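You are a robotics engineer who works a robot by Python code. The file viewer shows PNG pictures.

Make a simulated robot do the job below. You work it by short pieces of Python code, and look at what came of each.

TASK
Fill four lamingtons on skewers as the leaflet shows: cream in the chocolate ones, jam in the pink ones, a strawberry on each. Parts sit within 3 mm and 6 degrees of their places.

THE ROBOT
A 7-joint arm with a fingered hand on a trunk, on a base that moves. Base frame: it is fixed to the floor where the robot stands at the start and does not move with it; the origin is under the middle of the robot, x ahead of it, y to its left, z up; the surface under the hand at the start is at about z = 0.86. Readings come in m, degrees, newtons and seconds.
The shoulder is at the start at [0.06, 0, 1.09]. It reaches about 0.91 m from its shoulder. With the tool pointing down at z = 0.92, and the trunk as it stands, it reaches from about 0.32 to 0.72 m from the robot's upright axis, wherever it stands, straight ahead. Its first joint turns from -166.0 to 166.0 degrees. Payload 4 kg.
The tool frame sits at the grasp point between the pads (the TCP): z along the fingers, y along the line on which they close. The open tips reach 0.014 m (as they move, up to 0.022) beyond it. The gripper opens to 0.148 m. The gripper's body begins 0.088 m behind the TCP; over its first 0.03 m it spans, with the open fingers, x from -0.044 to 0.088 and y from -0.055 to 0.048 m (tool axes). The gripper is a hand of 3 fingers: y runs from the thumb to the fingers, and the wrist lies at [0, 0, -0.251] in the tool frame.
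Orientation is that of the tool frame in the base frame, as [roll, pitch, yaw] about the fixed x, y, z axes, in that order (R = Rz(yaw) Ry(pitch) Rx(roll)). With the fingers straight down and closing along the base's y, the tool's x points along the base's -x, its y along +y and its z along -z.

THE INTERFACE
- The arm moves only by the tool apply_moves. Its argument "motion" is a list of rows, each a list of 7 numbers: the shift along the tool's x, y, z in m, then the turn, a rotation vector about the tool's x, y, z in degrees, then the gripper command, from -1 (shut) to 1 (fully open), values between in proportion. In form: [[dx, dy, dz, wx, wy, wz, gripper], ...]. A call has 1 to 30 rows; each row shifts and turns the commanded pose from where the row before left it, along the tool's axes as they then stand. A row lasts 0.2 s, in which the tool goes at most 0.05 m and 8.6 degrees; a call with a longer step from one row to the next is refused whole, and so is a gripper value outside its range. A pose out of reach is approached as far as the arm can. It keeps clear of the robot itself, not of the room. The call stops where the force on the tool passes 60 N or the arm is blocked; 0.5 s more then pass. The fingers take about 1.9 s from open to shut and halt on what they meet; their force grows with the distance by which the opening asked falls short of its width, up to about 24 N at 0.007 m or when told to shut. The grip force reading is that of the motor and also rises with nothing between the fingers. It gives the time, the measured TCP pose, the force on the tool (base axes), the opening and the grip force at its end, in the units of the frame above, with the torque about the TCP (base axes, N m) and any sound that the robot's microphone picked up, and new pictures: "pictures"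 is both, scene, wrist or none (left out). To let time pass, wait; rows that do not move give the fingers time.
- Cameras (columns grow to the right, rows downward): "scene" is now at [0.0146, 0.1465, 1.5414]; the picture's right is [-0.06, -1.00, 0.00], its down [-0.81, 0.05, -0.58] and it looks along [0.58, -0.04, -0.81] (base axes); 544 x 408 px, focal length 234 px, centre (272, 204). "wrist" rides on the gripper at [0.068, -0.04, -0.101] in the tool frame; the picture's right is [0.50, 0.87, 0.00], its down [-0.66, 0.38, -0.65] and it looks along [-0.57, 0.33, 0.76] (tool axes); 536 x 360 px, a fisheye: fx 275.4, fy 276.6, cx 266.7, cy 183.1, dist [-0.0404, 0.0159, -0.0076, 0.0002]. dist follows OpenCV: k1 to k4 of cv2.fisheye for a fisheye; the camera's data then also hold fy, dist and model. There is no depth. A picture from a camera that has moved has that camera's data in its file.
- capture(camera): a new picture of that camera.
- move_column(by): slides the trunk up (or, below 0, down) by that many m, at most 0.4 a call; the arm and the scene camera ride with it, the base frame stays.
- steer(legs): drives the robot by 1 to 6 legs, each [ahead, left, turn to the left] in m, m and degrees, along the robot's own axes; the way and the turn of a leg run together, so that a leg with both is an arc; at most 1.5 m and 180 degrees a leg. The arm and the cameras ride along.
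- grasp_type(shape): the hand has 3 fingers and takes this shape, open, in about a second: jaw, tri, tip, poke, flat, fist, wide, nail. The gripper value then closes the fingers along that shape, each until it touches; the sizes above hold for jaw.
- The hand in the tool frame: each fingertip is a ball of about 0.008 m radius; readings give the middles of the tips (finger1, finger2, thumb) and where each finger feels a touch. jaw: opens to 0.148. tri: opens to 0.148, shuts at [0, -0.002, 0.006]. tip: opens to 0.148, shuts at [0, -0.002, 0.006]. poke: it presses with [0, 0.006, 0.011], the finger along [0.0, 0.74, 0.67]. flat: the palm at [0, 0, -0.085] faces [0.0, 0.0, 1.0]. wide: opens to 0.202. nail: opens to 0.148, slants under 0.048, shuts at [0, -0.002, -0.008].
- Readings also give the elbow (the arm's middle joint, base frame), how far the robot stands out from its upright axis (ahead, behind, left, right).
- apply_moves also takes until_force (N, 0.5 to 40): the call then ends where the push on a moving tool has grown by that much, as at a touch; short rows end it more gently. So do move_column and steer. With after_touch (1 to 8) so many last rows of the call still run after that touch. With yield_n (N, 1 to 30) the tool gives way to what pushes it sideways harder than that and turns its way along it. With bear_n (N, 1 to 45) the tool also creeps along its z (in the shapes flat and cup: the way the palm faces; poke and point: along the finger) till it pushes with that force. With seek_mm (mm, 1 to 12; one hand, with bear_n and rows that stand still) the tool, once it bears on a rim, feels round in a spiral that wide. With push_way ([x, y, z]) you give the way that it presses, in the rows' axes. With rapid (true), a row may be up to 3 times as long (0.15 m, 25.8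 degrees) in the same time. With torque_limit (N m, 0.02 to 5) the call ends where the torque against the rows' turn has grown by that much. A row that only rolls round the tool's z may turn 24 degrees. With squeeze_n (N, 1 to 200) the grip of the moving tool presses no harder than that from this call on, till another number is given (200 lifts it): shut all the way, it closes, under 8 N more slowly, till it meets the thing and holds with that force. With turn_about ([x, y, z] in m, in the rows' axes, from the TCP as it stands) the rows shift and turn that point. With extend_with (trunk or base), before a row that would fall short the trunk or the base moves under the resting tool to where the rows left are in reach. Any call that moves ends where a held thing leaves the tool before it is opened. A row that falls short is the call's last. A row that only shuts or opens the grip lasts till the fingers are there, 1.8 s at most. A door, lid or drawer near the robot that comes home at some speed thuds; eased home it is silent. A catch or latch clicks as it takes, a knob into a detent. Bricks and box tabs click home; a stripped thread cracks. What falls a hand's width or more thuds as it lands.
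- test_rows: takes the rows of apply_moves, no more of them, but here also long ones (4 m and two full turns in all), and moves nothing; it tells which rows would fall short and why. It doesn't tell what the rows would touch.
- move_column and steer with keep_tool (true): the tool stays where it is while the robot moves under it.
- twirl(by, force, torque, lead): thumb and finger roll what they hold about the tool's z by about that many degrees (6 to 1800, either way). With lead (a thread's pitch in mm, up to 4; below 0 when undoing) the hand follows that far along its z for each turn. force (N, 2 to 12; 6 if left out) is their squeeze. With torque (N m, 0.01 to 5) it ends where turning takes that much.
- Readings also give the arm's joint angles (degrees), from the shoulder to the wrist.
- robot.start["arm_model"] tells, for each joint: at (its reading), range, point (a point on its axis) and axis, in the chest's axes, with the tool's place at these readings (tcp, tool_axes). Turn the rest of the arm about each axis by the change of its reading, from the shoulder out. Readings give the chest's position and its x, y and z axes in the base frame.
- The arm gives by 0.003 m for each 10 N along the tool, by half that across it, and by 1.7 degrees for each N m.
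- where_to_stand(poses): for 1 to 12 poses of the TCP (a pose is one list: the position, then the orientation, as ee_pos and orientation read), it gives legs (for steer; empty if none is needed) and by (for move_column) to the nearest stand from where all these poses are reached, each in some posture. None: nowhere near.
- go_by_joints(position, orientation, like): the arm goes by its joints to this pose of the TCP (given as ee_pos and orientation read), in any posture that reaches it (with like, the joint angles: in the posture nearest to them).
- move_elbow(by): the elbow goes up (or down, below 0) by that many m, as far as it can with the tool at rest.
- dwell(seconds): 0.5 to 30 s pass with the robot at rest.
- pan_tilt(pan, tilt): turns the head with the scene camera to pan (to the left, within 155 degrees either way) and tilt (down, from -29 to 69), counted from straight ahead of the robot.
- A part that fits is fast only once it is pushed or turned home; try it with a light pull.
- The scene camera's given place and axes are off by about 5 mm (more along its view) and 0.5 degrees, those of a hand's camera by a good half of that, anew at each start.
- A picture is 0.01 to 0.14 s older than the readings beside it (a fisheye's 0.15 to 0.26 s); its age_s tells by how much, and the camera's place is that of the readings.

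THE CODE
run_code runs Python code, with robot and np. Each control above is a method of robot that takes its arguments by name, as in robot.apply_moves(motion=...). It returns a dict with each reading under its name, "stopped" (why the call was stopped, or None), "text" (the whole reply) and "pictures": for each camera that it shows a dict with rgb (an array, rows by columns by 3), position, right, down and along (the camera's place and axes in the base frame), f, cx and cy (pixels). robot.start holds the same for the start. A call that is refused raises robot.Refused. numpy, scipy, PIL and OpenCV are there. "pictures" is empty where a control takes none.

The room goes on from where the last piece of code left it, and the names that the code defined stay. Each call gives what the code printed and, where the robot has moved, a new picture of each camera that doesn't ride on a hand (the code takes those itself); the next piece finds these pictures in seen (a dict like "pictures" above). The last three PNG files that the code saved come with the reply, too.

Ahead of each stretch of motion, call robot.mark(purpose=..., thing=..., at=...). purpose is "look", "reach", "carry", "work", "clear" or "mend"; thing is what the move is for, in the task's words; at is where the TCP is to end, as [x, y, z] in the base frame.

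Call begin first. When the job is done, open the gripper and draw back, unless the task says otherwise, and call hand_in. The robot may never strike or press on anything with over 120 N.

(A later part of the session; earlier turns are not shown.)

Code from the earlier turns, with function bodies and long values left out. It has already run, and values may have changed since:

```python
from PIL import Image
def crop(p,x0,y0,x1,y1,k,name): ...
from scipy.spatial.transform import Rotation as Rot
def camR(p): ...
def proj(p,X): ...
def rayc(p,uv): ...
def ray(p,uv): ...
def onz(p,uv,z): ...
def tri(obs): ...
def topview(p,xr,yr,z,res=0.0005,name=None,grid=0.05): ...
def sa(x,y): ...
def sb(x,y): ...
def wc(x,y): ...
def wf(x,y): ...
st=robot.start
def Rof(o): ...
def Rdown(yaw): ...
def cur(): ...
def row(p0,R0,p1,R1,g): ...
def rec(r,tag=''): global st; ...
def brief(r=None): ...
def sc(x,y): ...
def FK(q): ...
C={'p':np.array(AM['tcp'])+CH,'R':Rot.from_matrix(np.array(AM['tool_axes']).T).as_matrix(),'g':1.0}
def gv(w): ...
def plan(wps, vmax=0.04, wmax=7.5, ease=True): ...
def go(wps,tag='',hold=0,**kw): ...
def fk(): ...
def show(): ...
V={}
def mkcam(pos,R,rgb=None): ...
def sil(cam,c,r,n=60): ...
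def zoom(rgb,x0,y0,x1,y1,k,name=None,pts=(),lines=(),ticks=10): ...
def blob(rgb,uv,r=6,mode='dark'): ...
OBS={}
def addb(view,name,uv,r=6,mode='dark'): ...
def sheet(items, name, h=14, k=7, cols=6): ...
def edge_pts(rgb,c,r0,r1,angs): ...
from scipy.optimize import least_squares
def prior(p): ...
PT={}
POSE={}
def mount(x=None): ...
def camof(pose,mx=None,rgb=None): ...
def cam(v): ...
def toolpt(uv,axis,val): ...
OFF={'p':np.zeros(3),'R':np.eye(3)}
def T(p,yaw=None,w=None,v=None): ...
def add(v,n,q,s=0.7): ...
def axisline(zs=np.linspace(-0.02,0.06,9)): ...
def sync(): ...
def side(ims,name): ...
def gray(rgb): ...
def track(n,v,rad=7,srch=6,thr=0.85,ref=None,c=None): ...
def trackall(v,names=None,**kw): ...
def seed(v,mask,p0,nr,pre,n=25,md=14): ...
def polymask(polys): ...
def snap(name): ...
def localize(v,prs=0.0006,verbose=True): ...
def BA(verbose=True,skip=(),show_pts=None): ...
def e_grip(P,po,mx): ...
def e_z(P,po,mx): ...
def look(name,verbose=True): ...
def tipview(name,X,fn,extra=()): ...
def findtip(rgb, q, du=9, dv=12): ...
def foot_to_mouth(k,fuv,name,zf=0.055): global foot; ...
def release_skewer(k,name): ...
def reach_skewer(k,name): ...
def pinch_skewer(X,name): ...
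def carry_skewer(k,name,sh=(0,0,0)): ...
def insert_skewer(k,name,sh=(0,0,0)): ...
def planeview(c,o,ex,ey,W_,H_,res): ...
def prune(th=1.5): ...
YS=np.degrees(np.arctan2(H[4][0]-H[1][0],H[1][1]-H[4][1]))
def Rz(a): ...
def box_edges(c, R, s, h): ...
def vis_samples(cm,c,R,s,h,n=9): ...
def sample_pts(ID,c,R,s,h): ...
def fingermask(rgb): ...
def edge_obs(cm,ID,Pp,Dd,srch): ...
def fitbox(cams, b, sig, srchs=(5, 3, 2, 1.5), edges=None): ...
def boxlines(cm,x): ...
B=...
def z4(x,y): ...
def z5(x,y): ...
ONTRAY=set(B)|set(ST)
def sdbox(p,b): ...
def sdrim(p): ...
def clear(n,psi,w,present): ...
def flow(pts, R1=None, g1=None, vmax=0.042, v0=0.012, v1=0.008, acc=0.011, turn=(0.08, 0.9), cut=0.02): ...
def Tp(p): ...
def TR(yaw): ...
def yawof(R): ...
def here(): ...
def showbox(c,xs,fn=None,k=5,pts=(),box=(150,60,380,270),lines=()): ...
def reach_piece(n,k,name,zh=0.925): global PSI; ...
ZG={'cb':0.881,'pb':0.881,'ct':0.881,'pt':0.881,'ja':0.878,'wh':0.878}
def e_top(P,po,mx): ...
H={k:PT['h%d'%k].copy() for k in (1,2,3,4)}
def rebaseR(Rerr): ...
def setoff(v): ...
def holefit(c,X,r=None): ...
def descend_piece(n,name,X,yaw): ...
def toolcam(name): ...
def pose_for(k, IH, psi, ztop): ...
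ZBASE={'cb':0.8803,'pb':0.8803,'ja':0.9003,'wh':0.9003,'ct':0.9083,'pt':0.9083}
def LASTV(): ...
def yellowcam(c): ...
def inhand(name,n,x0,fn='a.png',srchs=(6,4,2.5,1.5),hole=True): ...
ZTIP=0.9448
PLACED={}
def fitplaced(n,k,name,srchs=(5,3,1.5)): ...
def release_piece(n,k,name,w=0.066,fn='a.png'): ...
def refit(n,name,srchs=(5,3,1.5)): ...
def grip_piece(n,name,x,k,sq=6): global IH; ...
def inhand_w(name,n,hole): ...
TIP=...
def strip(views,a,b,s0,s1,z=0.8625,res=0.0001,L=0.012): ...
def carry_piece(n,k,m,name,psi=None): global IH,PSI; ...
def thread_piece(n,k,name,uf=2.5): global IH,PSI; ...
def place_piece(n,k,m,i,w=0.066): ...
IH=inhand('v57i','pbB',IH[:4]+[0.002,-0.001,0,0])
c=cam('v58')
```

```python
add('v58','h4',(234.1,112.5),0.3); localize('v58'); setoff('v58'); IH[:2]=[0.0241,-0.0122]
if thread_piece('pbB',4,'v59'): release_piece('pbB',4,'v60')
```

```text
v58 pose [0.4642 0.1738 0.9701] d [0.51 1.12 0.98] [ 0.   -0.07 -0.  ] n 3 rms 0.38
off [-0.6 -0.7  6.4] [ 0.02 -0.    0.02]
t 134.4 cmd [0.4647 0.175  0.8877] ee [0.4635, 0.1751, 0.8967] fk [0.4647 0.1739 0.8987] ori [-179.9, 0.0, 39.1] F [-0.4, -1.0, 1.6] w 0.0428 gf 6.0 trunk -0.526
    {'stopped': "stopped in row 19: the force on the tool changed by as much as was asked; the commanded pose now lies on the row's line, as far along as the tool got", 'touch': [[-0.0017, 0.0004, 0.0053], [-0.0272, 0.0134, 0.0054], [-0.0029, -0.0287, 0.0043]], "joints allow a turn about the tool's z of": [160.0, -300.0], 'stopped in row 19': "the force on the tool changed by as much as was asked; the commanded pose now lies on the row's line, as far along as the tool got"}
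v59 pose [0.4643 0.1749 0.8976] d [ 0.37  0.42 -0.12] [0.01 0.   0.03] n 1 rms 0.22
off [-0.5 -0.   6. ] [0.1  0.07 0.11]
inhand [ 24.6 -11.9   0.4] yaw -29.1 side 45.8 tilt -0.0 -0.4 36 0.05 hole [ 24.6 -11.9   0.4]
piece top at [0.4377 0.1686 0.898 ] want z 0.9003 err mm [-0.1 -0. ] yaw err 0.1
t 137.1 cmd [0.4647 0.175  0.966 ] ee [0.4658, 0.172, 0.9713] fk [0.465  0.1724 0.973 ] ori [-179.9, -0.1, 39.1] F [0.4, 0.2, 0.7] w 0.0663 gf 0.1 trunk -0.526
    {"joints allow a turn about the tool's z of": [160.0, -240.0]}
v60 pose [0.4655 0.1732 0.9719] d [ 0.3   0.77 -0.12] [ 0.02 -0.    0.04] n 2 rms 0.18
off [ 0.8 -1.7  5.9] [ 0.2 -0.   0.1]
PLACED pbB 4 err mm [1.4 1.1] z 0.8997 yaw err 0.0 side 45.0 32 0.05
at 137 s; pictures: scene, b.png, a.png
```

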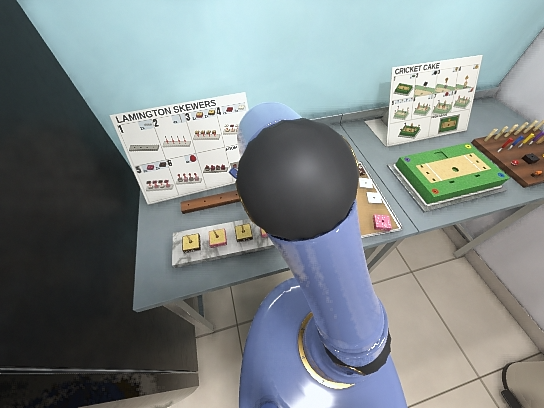

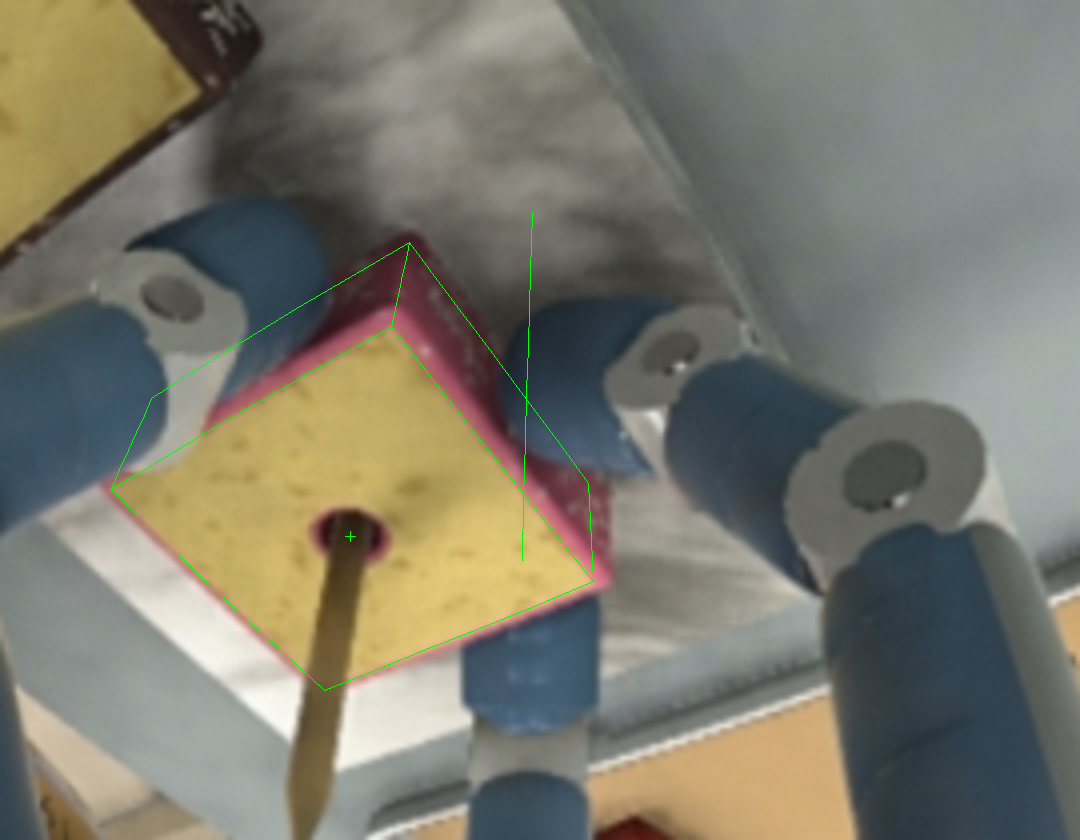

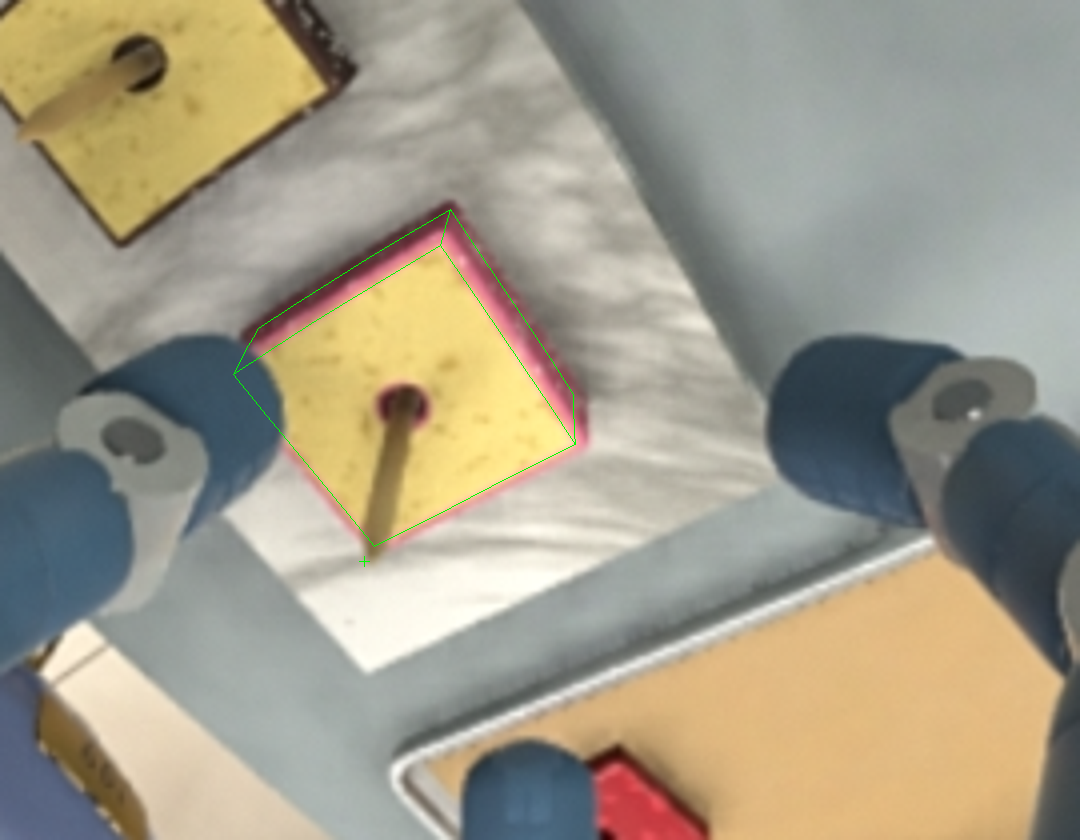

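```python
TIP[4]=onz(cam('v60'),(222.2,159.3),ZTIP); print('tip4',TIP[4]-H[4])
def stand_pts(s,n=(22,8)):
    R=Rz(s[3]); P_=[];D_=[]
    for sg in (-1,1):
        for t in np.linspace(-0.47,0.47,n[0]): P_.append([sg*s[4]/2,t*s[5],0]); D_.append([0,sg*0.05,0])
        for t in np.linspace(-0.42,0.42,n[1]): P_.append([t*s[4],sg*s[5]/2,0]); D_.append([-sg*0.05,0,0])
    return np.array(P_)@R.T+s[:3],np.array(D_)@R.T
def stand_obs(c,s,sr):
    P_,D_=stand_pts(s); ok=[]
    for j in range(len(P_)):
        nout=np.cross(D_[j],[0,0,1]); nout/=np.linalg.norm(nout); w=c['position']-P_[j]
        if (P_[j]-c['position'])@c['along']>0.03 and np.linalg.norm(w)<0.36 and w@nout<0.0: ok.append(j)   # only edges seen from inside: clean outlines
    ok=np.array(ok,int)
    if not len(ok): return ok,np.zeros((0,2)),np.zeros((0,2))
    ob=edge_obs(c,None,P_[ok],D_[ok],sr)
    return np.array([ok[o[0]] for o in ob],int),np.array([o[1] for o in ob]).reshape(-1,2),np.array([o[2] for o in ob]).reshape(-1,2)
cen=np.mean([H[k] for k in H],0); STD=np.array([cen[0],cen[1],0.8803,YS,0.11,0.36])
print([Rz(YS).T@(PT[n]-cen) for n in ['stF','stFL','stNL']])
vs=[v for v in ['v2','v13','v14','v20','v23','v27','v30','v33','v36','v39','v43','v44','v45','v48','v49','v50','v53','v54','v55'] if v in POSE]
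STD[4]=2*abs((Rz(YS).T@(PT['stF']-cen))[0]); STD[5]=2*abs((Rz(YS).T@(PT['stF']-cen))[1])
for sr in (4,2.5,1.5):
    O=[(cam(v),)+stand_obs(cam(v),STD,sr) for v in vs]
    f=lambda s:np.concatenate([((proj(c,stand_pts(s)[0][j])-Q)*N).sum(1)/0.5 for c,j,Q,N in O if len(j)])
    s=least_squares(f,STD,x_scale=[1e-3,1e-3,1e-3,.3,1e-3,1e-3],loss='cauchy',f_scale=1.5); STD=s.x
print('stand',STD,'holes centre',cen,len(s.fun),np.median(np.abs(s.fun))*.5)
def localize(v,prs=0.0007,verbose=True):
    pr=prior(V[v]); cnt={}
    for (a,b) in OBS: cnt[b]=cnt.get(b,0)+1
    L_=[(n,q) for (u,n),q in OBS.items() if u==v and n in PT and cnt[n]>=3]
    X=np.array([PT[n] for n,q in L_]); Q=np.array([q for n,q in L_]); SP=stand_pts(STD)[0]
    def pose(x): return pr[0]+x[:3],Rot.from_rotvec(x[3:]).as_matrix()@pr[1]
    x=np.zeros(6)
    for sr in (3,1.8):
        j,Qe,N=stand_obs(camof(pose(x),rgb=V[v]['rgb']),STD,sr)
        def f(x):
            c=camof(pose(x)); return np.concatenate([x/([prs]*3+[np.radians(0.07)]*3)]+([((proj(c,X)-Q)/0.45).ravel()] if len(L_) else [])+([((proj(c,SP[j])-Qe)*N).sum(1)/0.6] if len(j) else []))
        s=least_squares(f,x,x_scale=0.001,loss='cauchy',f_scale=2); x=s.x
    POSE[v]=pose(x)
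    if verbose: print(v,'pose',POSE[v][0],'d',np.round(x[:3]*1e3,2),'n',len(L_),len(j),'med',np.round(0.5*np.median(np.abs(s.fun[6:])),2) if len(s.fun)>6 else None)
for v in ['v45','v50','v55','v58','v59','v60']: localize(v)
for n,k,v in [('cbA',1,'v45'),('pbA',2,'v50'),('cbB',3,'v55'),('pbB',4,'v60')]: fitplaced(n,k,v)
setoff('v60')
cams=[cam(v) for v in ['v0','v1','v40','v46','v47','v51','v52','v56','v57','v58']]
for n in ['jamA','jamB','whA','whB','ctA','ctB','ptA','ptB']:
    x,nn,e=fitbox(cams,B[n][:6],[0.002,0.002,0.0005,4,0.001,0.0004],srchs=(4,2.5,1.5)); print(n,x[:6],nn,round(e,2),np.round((x[:2]-B[n][:2])*1e3,1)); B[n][:4]=x[:4]
c=cam('v46'); zoom(c['rgb'],0,0,536,360,2,'a.png',lines=sum([boxlines(c,B[n]) for n in ['whA','whB','ctB','ptB','ptA','ctA']],[]),ticks=0)
```

```text
tip4 [0.0011 0.0001 0.0645]
[array([ 0.0553, -0.1792,  0.0001]), array([ 0.055 ,  0.1791, -0.0003]), array([-0.0555,  0.18  , -0.0001])]
stand [0.4172 0.2865 0.8803 9.8183 0.1099 0.3598] holes centre [0.4173 0.2867 0.8804] 456 0.18271812251791167
v45 pose [0.3957 0.4047 0.9727] d [-0.06  0.59 -0.89] n 9 27 med 0.11
v50 pose [0.4071 0.3258 0.9724] d [-0.39  0.4  -0.58] n 12 40 med 0.12
v55 pose [0.4245 0.2467 0.9714] d [-0.08  0.71 -0.28] n 11 30 med 0.09
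v58 pose [0.4642 0.1741 0.9704] d [0.55 1.34 1.31] n 3 13 med 0.09
v59 pose [0.4645 0.1749 0.8975] d [ 0.6   0.44 -0.24] n 1 14 med 0.11
v60 pose [0.4654 0.1736 0.9719] d [ 0.17  1.14 -0.07] n 2 21 med 0.05
PLACED cbA 1 err mm [-0.6  0.8] z 0.8998 yaw err -0.4 side 47.7 36 0.1
PLACED pbA 2 err mm [0.  0.6] z 0.8998 yaw err -0.3 side 45.2 36 0.03
PLACED cbB 3 err mm [ 0.6 -0.1] z 0.8998 yaw err 0.0 side 47.8 36 0.1
PLACED pbB 4 err mm [1.3 1.4] z 0.8997 yaw err -0.0 side 45.0 32 0.05
off [ 0.6 -1.4  5.9] [ 0.2  -0.01  0.07]
jamA [ 0.4239  0.0122  0.8708 18.3912  0.0455  0.0076] 151 0.29 [0.5 0.1]
jamB [  0.6653   0.0598   0.8698 -14.5558   0.0461   0.0077] 419 0.33 [0.7 0.1]
whA [ 0.5571 -0.2174  0.8703 -6.6698  0.0466  0.0081] 321 0.5 [ 1.  -0.2]
whB [  0.627   -0.2069   0.8707 -12.7363   0.0468   0.0057] 265 0.39 [1.8 0.8]
ctA [ 0.6262 -0.0289  0.8805 12.9069  0.0493  0.0183] 456 0.39 [ 0.8 -0.9]
ctB [ 0.6921 -0.1885  0.8813  9.5486  0.0484  0.0189] 429 0.49 [ 3.9 -1.5]
ptA [ 0.4453 -0.1002  0.8807 -7.4774  0.0491  0.019 ] 265 0.26 [-0.2 -0.2]
ptB [ 0.452  -0.2091  0.8806 -9.2193  0.0489  0.0186] 320 0.34 [0.1 0.6]
at 137 s; pictures: a.png
```

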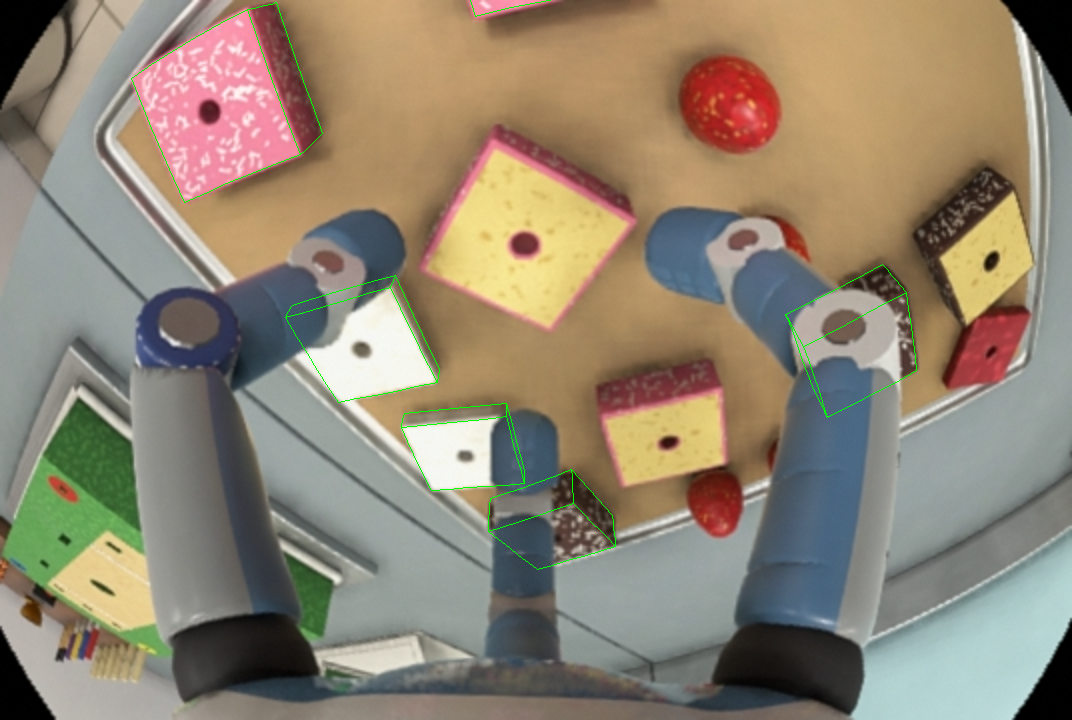

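```python
for n in B:
    if B[n][5]>0.01: B[n][5]=0.019; B[n][2]=0.8808
    else: B[n][2]=0.8702
ZBASE.update({'ja':0.8993,'wh':0.8993,'ct':0.9073,'pt':0.9073}); ZG.update({'ja':0.8775,'wh':0.8775})
def descend_piece(n,name,X,yaw,sh=(0,0),dz=0):
    k=round((PSI-yaw)/30); z=ZG[n[:2]]+dz; X_=np.array(X[:2])+sh
    go(flow([Tp([*X_,z+0.025]),Tp([*X_,z])],TR(yaw+30*k),None,vmax=0.018,v0=0.012,v1=0.004,acc=0.006,turn=(0,0.5)),hold=1)
    c=look(name); q,X2=holefit(c,np.array([X[0],X[1],B[n][2]])); po=POSE[name]; print('hole',q,X2,'in tool',po[1].T@(X2-po[0])); return c,X2
WOPEN=0.064
x=reach_piece('jamA',-6,'v61'); Image.open('a.png').save('c.png')
if np.linalg.norm(x[:2]-B['jamA'][:2])<0.003:
    c,X2=descend_piece('jamA','v62',x[:3],x[3]); showbox(c,[np.r_[X2,x[3:6]]],'a.png',k=3,box=(100,50,420,300),pts=[proj(c,X2)],lines=[axisline()])
```

```text
t 139.3 cmd [0.4233 0.0135 0.9191] ee [0.4239, 0.0143, 0.924] fk [0.4235 0.0125 0.9251] ori [-180.0, 0.3, 18.5] F [0.4, 1.1, 0.0] w 0.0639 gf 0.2 trunk -0.526
    {"joints allow a turn about the tool's z of": [170.0, -240.0]}
v61 pose [0.4243 0.0136 0.9245] d [ 0.82  0.11 -0.36] n 0 5 med 0.06
off [1.  0.1 5.4] [-0.13  0.25  0.06]
jamA fit [ 0.4422  0.0098  0.8702 28.7272  0.0461  0.008 ] 4 0.29 hole [0.4416 0.0158 0.8702] shift mm [18.3 -2.4]
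at 140 s; pictures: scene, a.png, c.png
```

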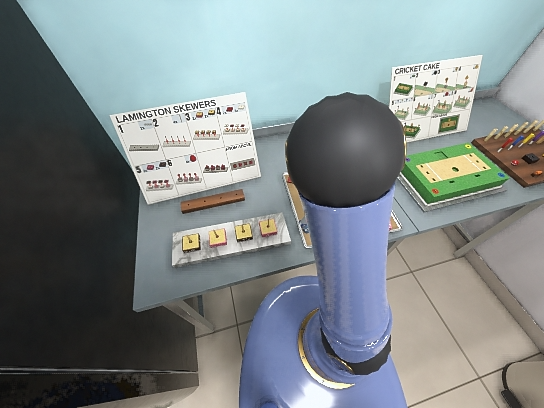

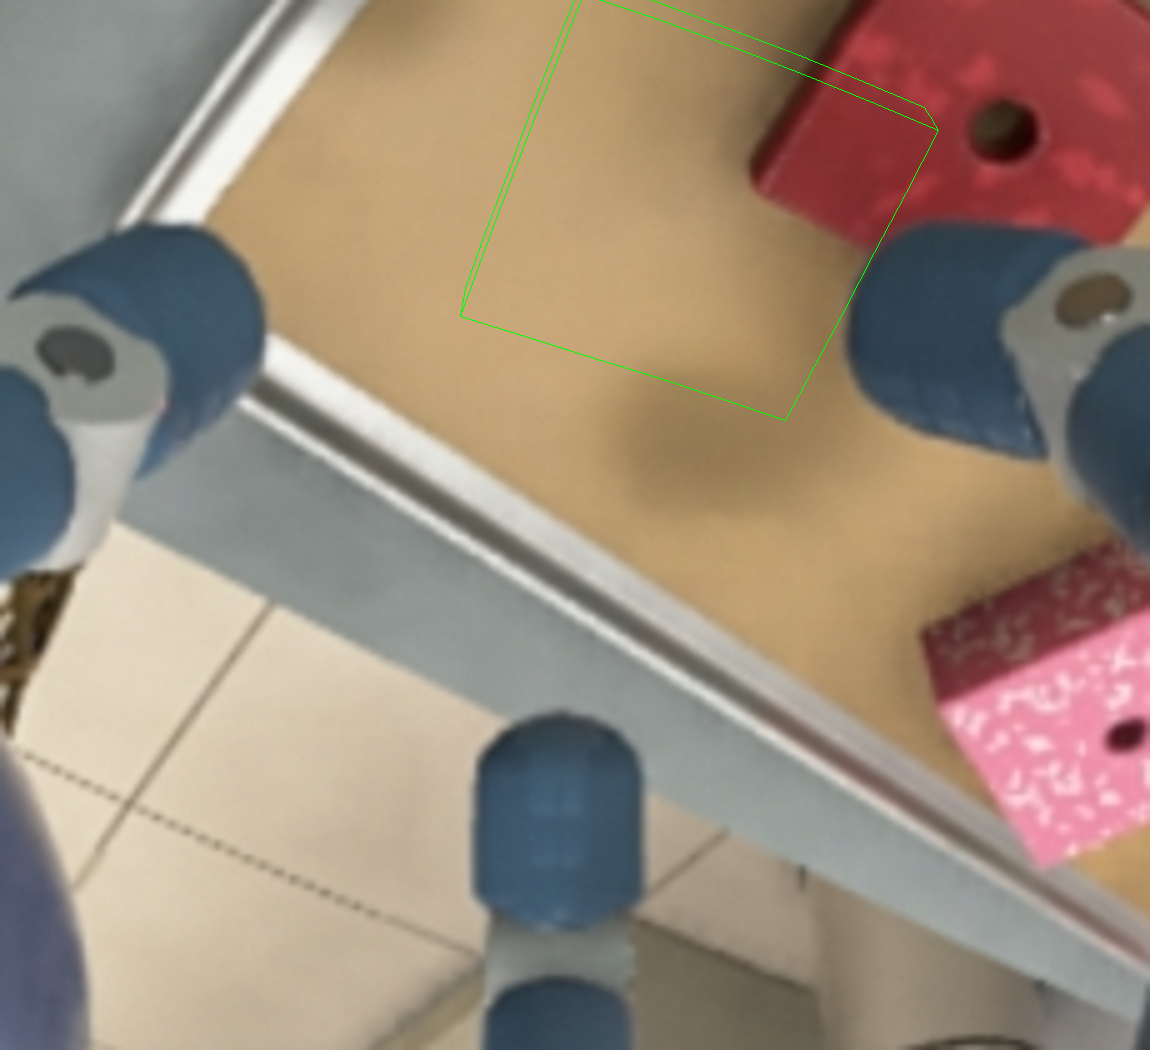

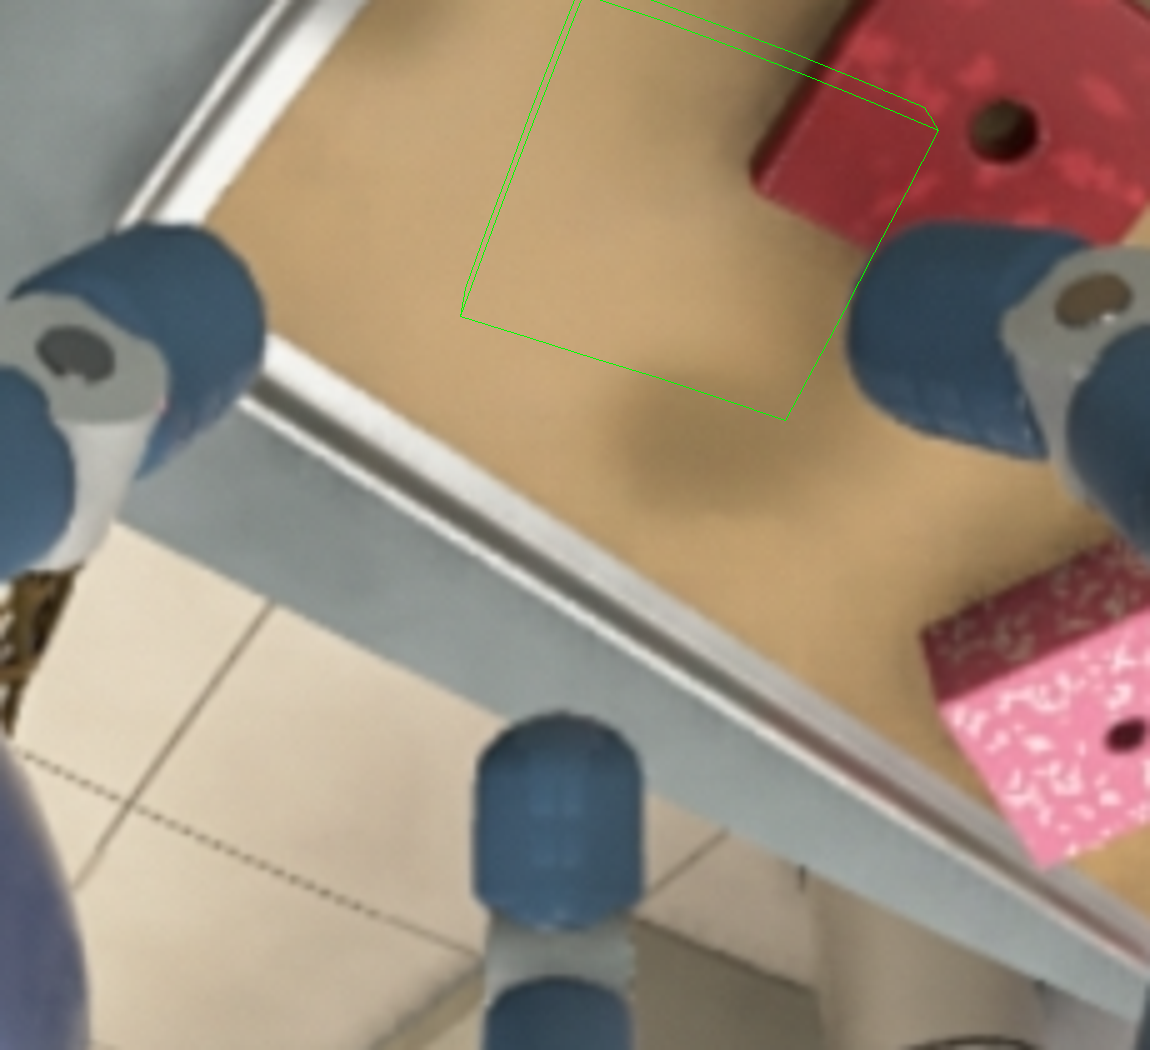

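```python
print(st['text'])
p=snap('v61b'); POSE['v61b']=POSE['v61']
for v,fn in [('v60','a.png'),('v61b','b.png')]:
    c=cam(v); zoom(c['rgb'],0,0,536,360,2,fn,lines=sum([boxlines(c,B[n]) for n in ['jamA','jamB','whA','whB','ctB','ptB','ptA','ctA'] if (B[n][:3]-c['position'])@c['along']>0.02],[]),ticks=0)
c=cam('v61'); print(onz(c,(150+1003/5-.5,60+130/5-.5),0.8702))
```

```text
clock: 139.3
ee_pos: [0.4239, 0.0143, 0.924]
orientation: [-180.0, 0.3, 18.5]
ft_force: [0.4, 1.1, 0.0]
ft_torque: [0.0, -0.02, -0.01]
grip_width: 0.0639
gripper_force: 0.2
shape: jaw
fingertips: [[0.0347, 0.0202, 0.0069], [-0.0335, 0.0186, 0.0061], [-0.0006, -0.0403, 0.0064]]
joint angles: [-50.3, 18.7, -60.1, 133.8, 25.6, 39.7, 42.8]
elbow: [0.2114, 0.1108, 1.4005]
joints allow a turn about the tool's z of: [170.0, -240.0]
trunk travel left (down, up): [-0.526, 0.064]
robot x, y, heading: [0.0514, 0.0343, 0.1]
stands out: [0.452, 0.327, 0.328, 0.294]
chest position: [0.0491, 0.0356, 1.0906]
chest axes: [[1.0, 0.0, -0.0001], [0.0, 1.0, -0.0001], [0.0001, 0.0001, 1.0]]
head pan, tilt: [-3.4, 54.4]
[ 0.4801 -0.0042  0.8702]
at 140 s; pictures: a.png, b.png
```

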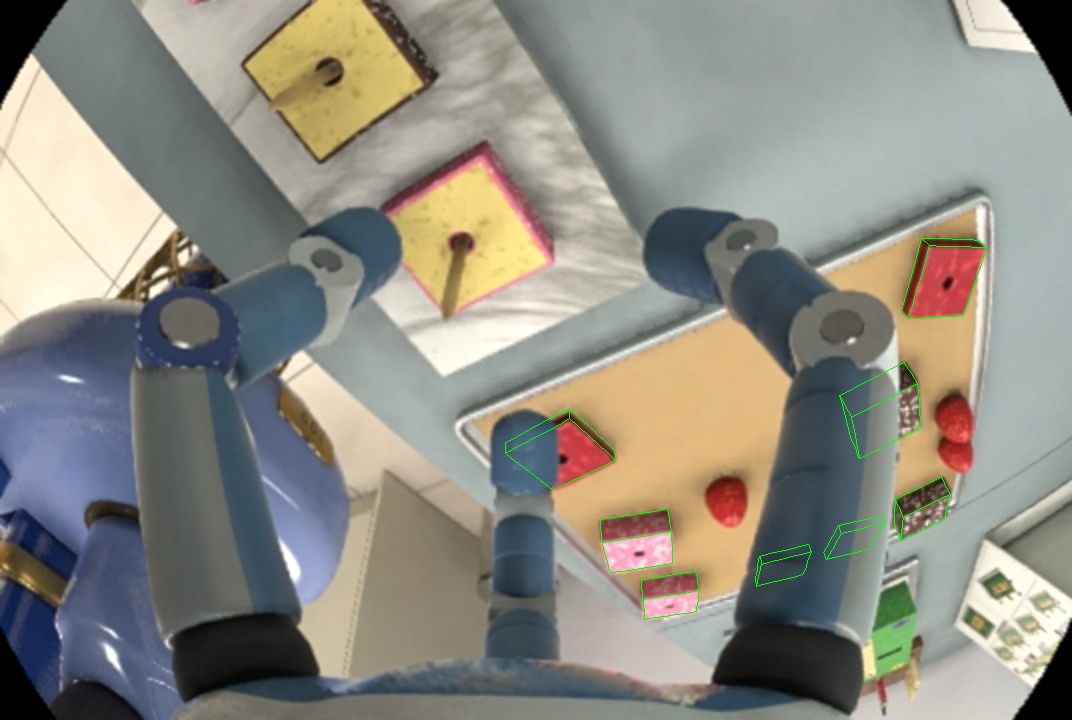

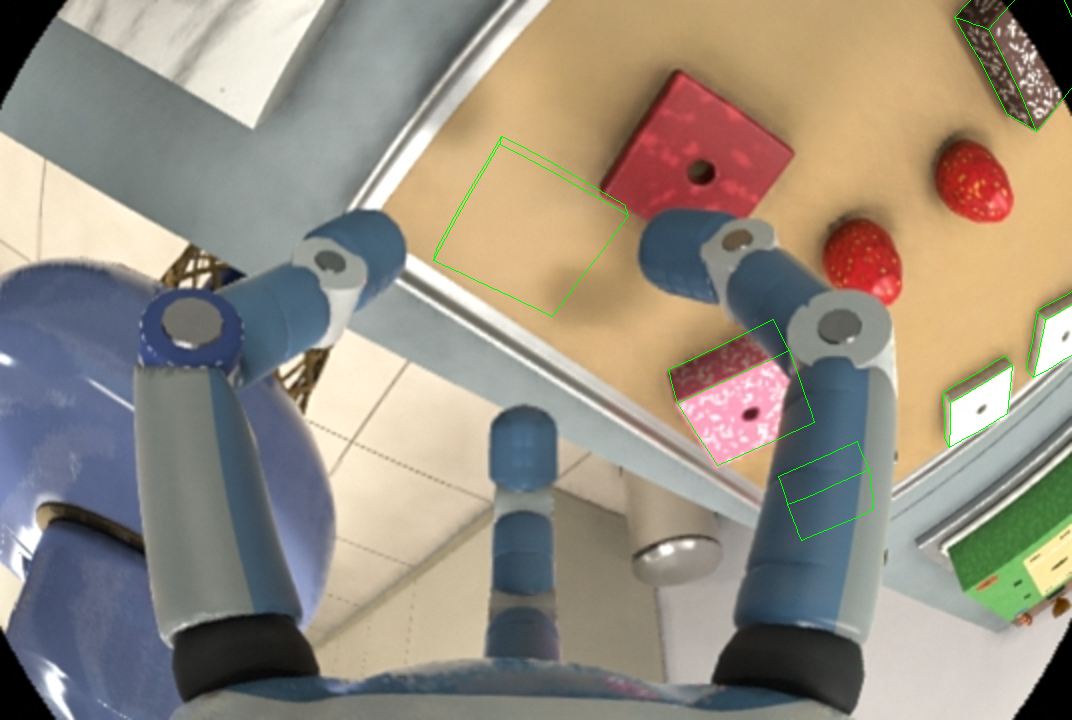

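```python
B['jamA'][:2]=[0.4801,-0.0042]; B['jamA'][3]=15
x=refit('jamA','v61',srchs=(8,5,3,1.5)); B['jamA'][:4]=x[:4]; showbox(cam('v61'),[x],'c.png',k=4,box=(260,10,430,140))
PSI=x[3]-180; print(clear('jamA',PSI,0.064,ONTRAY))
robot.mark(purpose='reach',thing='jam layer',at=[x[0],x[1],ZG['ja']])
go(flow([Tp([x[0],x[1],0.922]),Tp([x[0],x[1],0.902])],TR(PSI),None,vmax=0.025,cut=0.012),hold=1)
c=look('v62'); x=refit('jamA','v62'); showbox(c,[x],'b.png')
if np.linalg.norm(x[:2]-B['jamA'][:2])<0.003:
    z=ZG['ja']; go(flow([Tp([x[0],x[1],z+0.014]),Tp([x[0],x[1],z])],TR(x[3]-180),None,vmax=0.012,v0=0.008,v1=0.004,acc=0.005,turn=(0,0.5),cut=0.006),hold=1)
    c=look('v63'); q,X2=holefit(c,x[:3]); po=POSE['v63']; print('in tool',po[1].T@(X2-po[0])); showbox(c,[np.r_[X2,x[3:6]]],'a.png',k=3,box=(100,50,420,300),pts=[proj(c,X2)],lines=[axisline()])
```

```text
jamA fit [ 0.4796 -0.0046  0.8702 21.125   0.0459  0.0082] 47 0.23 hole [ 0.4802 -0.0046  0.8702] shift mm [-0.5 -0.4]
((np.float64(0.025955165585112877), 'ptA'), array([79., 56., 25.]))
t 140.8 cmd [ 0.4787 -0.0047  0.8966] ee [0.478, -0.0058, 0.9028] fk [ 0.4788 -0.0058  0.9046] ori [179.8, 0.0, 21.0] F [0.3, -0.2, 0.3] w 0.0639 gf 0.1 trunk -0.526
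    {"joints allow a turn about the tool's z of": [170.0, -290.0]}
v62 pose [ 0.4774 -0.0059  0.9046] d [-0.87 -0.11  0.9 ] n 0 3 med 0.12
off [-1.3 -1.2  8. ] [-0.17 -0.05  0.01]
jamA fit [ 0.4834 -0.0055  0.8702 21.815   0.0452  0.0092] 53 0.2 hole [ 0.4834 -0.0052  0.8702] shift mm [ 3.7 -0.9]
at 141 s; pictures: scene, c.png, b.png
```

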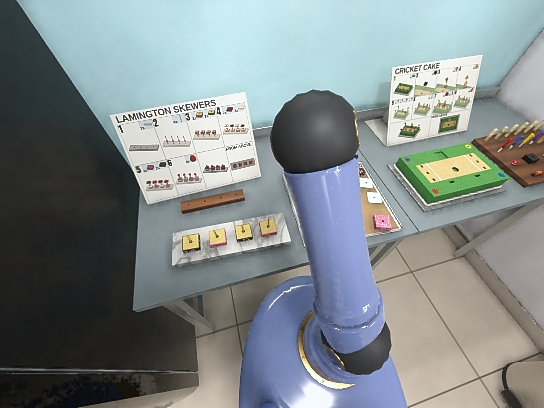

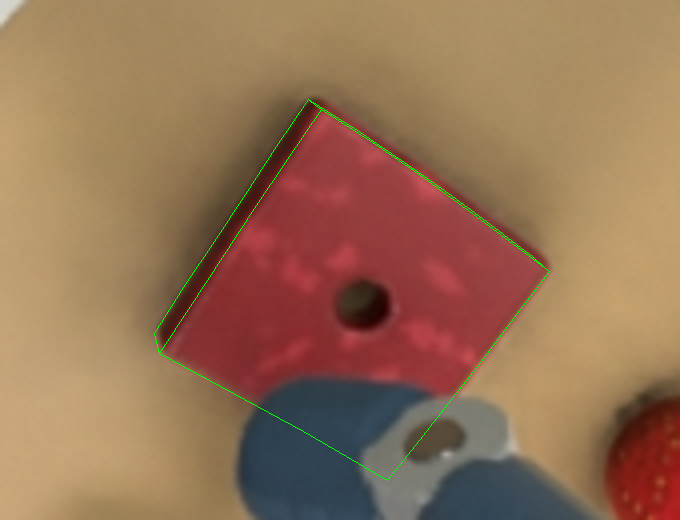

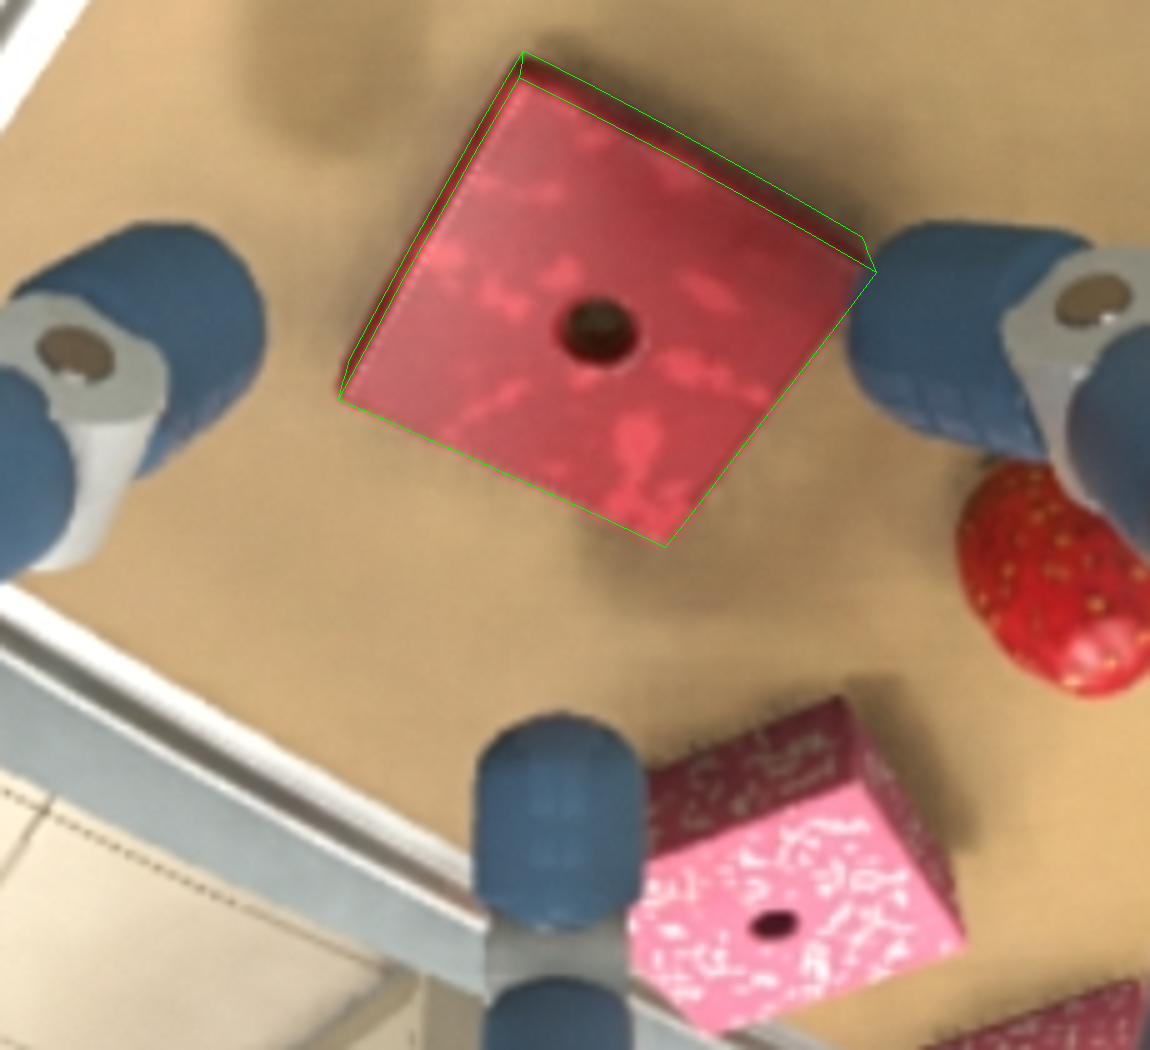

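```python
_so=stand_obs
def stand_obs(c,s,sr):
    j,Q,N=_so(c,s,sr)
    return (j,Q,N) if len(j)>=8 else (j[:0],Q[:0],N[:0])
localize('v62'); setoff('v62'); x=refit('jamA','v62'); B['jamA'][:4]=x[:4]; OFF['p'][2]-=0.0005
z=ZG['ja']; go(flow([Tp([x[0],x[1],z+0.014]),Tp([x[0],x[1],z])],TR(x[3]-180),None,vmax=0.012,v0=0.008,v1=0.004,acc=0.005,turn=(0,0.5),cut=0.006),hold=1)
c=look('v63'); q,X2=holefit(c,x[:3]); po=POSE['v63']; print('in tool',po[1].T@(X2-po[0])); showbox(c,[np.r_[X2,x[3:6]]],'a.png',k=3,box=(100,50,420,300),pts=[proj(c,X2)],lines=[axisline()])
```

```text
v62 pose [ 0.4782 -0.0057  0.9037] d [0. 0. 0.] n 0 0 med None
off [-0.5 -1.1  7.1] [-0.19 -0.06 -0.01]
jamA fit [ 0.4846 -0.005   0.8702 21.7916  0.0449  0.0091] 53 0.19 hole [ 0.4846 -0.0047  0.8702] shift mm [ 4.9 -0.4]
t 141.9 cmd [ 0.485  -0.0039  0.8709] ee [0.4842, -0.0042, 0.8792] fk [ 0.4855 -0.0061  0.88  ] ori [179.7, 0.1, 21.6] F [0.2, 0.4, 3.0] w 0.0644 gf 0.0 trunk -0.526
    {'touch': [[0.0359, 0.0177, 0.0144], [-0.0352, 0.0185, 0.0152], None], "joints allow a turn about the tool's z of": [170.0, -290.0]}
v63 pose [ 0.485  -0.0054  0.8797] d [0. 0. 0.] n 0 0 med None
off [ 0.  -1.6  8.7] [-0.31 -0.08 -0.2 ]
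in tool [-0.0021  0.0003  0.0095]
at 142 s; pictures: scene, a.png
```

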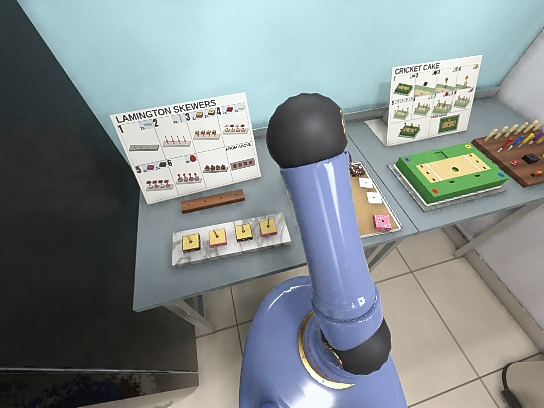

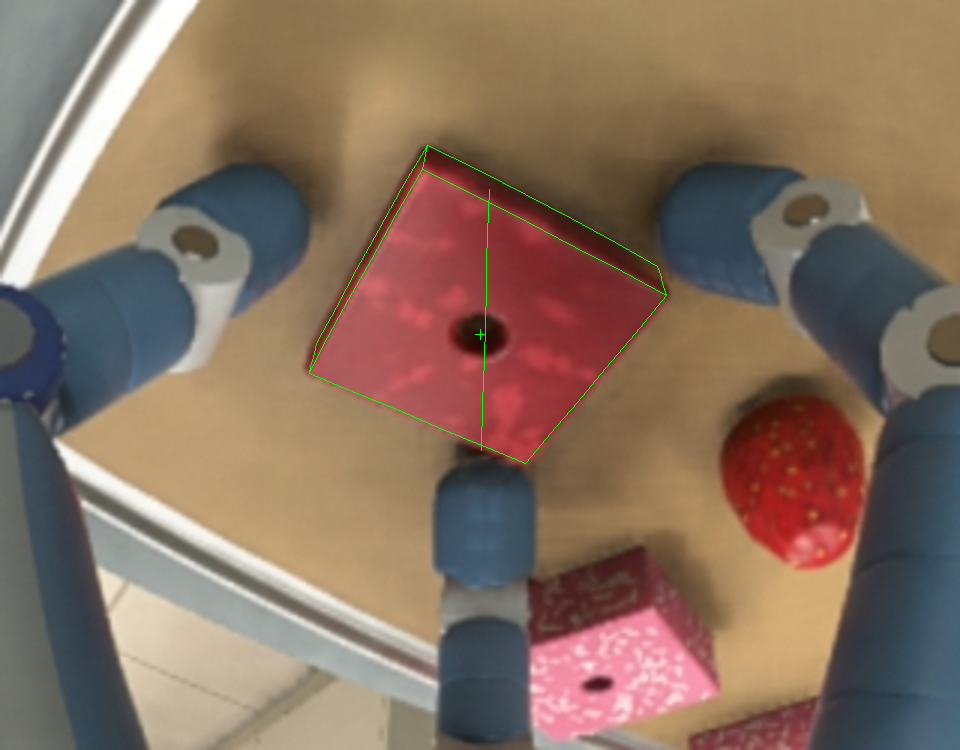

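```python
e=(X2-po[0]); p0=C['p']+[e[0]*0.6,e[1]*0.6,0.0016]
go([(p0,None,None),(p0,None,gv(0.040))],hold=2,squeeze_n=6); print(st['fingertips'])
snap('v63g'); IH=inhand('v63g','jamA',[0,0,-0.0095,0])
```

```text
t 143.4 cmd [ 0.4839 -0.0046  0.8725] ee [0.4826, -0.0072, 0.8788] fk [ 0.4843 -0.0064  0.8804] ori [179.8, 0.0, 21.6] F [0.1, -0.2, 0.0] w 0.0506 gf 6.1 trunk -0.526
    {'mean force': [0.17, -0.17, 0.92], 'touch': [[0.0235, 0.0158, 0.0062], [-0.0247, 0.0159, 0.0072], [0.0001, -0.0257, 0.0062]], "joints allow a turn about the tool's z of": [170.0, -290.0]}
[[0.0311, 0.0161, 0.006], [-0.0288, 0.0157, 0.0059], [-0.001, -0.0314, 0.0053]]
inhand [ 1.1 -0.9 -9.6] yaw -1.0 side 45.8 tilt -1.4 -0.7 45 0.23 hole [ 1.1 -1.2 -9.6]
at 143 s; pictures: scene, a.png
```

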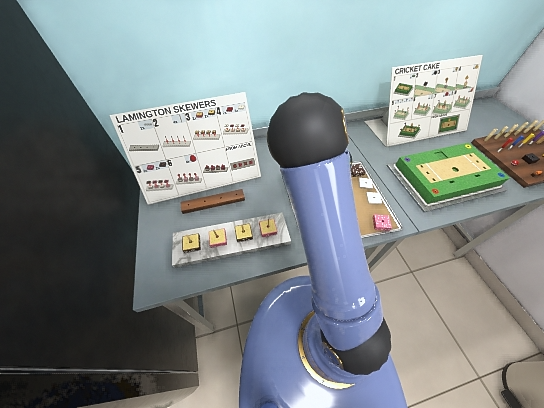

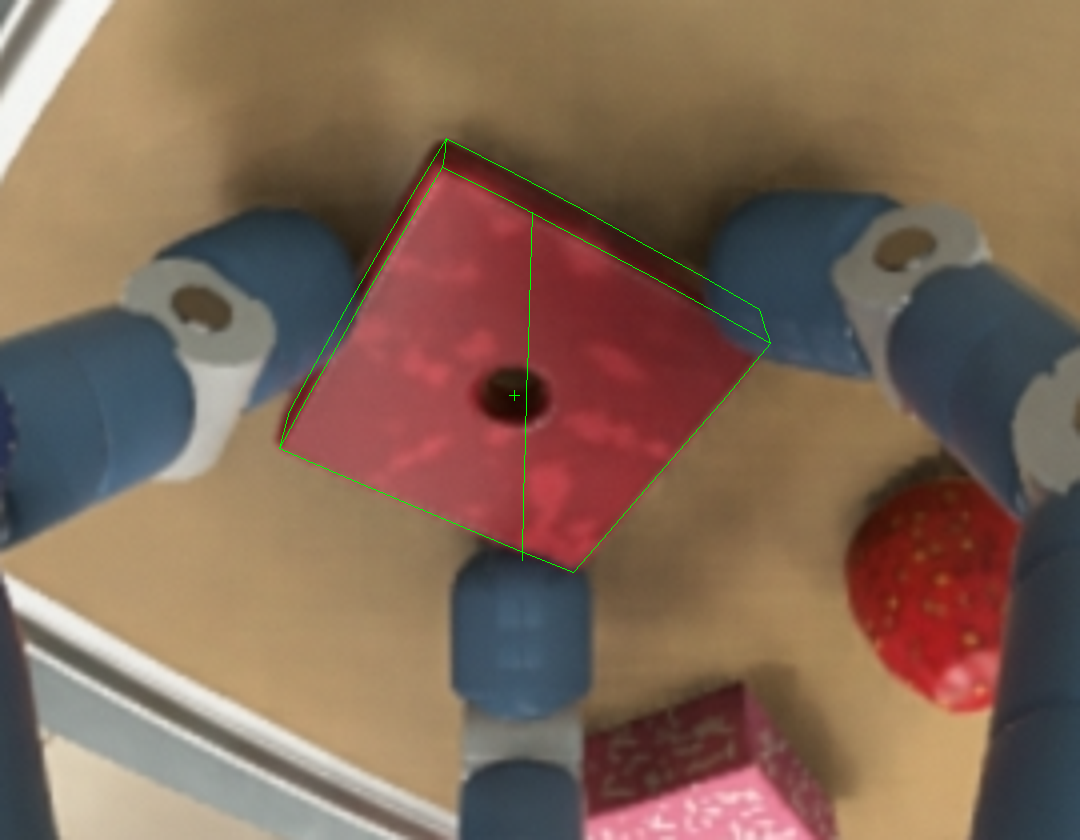

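```python
IH=inhand('v63g','jamA',[0,0,-0.0083,0]); OFF['p']=np.array([0.0,-0.001,0.0065])
carry_piece('jamA',4,-2,'v64')
c=cam('v64'); zoom(c['rgb'],0,0,536,360,2,'b.png',pts=[proj(c,TIP[j]) for j in H],lines=boxlines(c,[*PLACED['pbB'][:4],0.0485,0.019]),ticks=0)
```

```text
inhand [ 0.4 -1.2 -8.6] yaw -1.0 side 45.5 tilt -1.5 -0.6 45 0.22 hole [ 0.5 -1.5 -8.6]
t 146.2 cmd [0.4395 0.1686 0.9599] ee [0.4379, 0.1672, 0.9666] fk [0.439  0.1672 0.9672] ori [179.8, 0.0, 11.0] F [-0.1, -0.1, -0.7] w 0.0507 gf 6.3 trunk -0.526
    {'touch': [[0.0244, 0.0159, 0.0062], [-0.0239, 0.0154, 0.0063], [0.0003, -0.0248, 0.0048]], "joints allow a turn about the tool's z of": [130.0, -270.0]}
v64 pose [0.4394 0.1678 0.9655] d [ 1.33  0.52 -1.26] n 0 15 med 0.12
off [-0.1 -0.8  5.6] [-0.17 -0.    0.11]
inhand [ 0.7 -1.7 -8.3] yaw 0.1 side 46.4 tilt 0.7 1.3 43 0.21 hole [ 1.2 -0.3 -8.3]
piece over [0.4384 0.1693 0.9573] err to tip mm [-0.4  0.6] yaw err 1.1
at 146 s; pictures: scene, a.png, b.png
```

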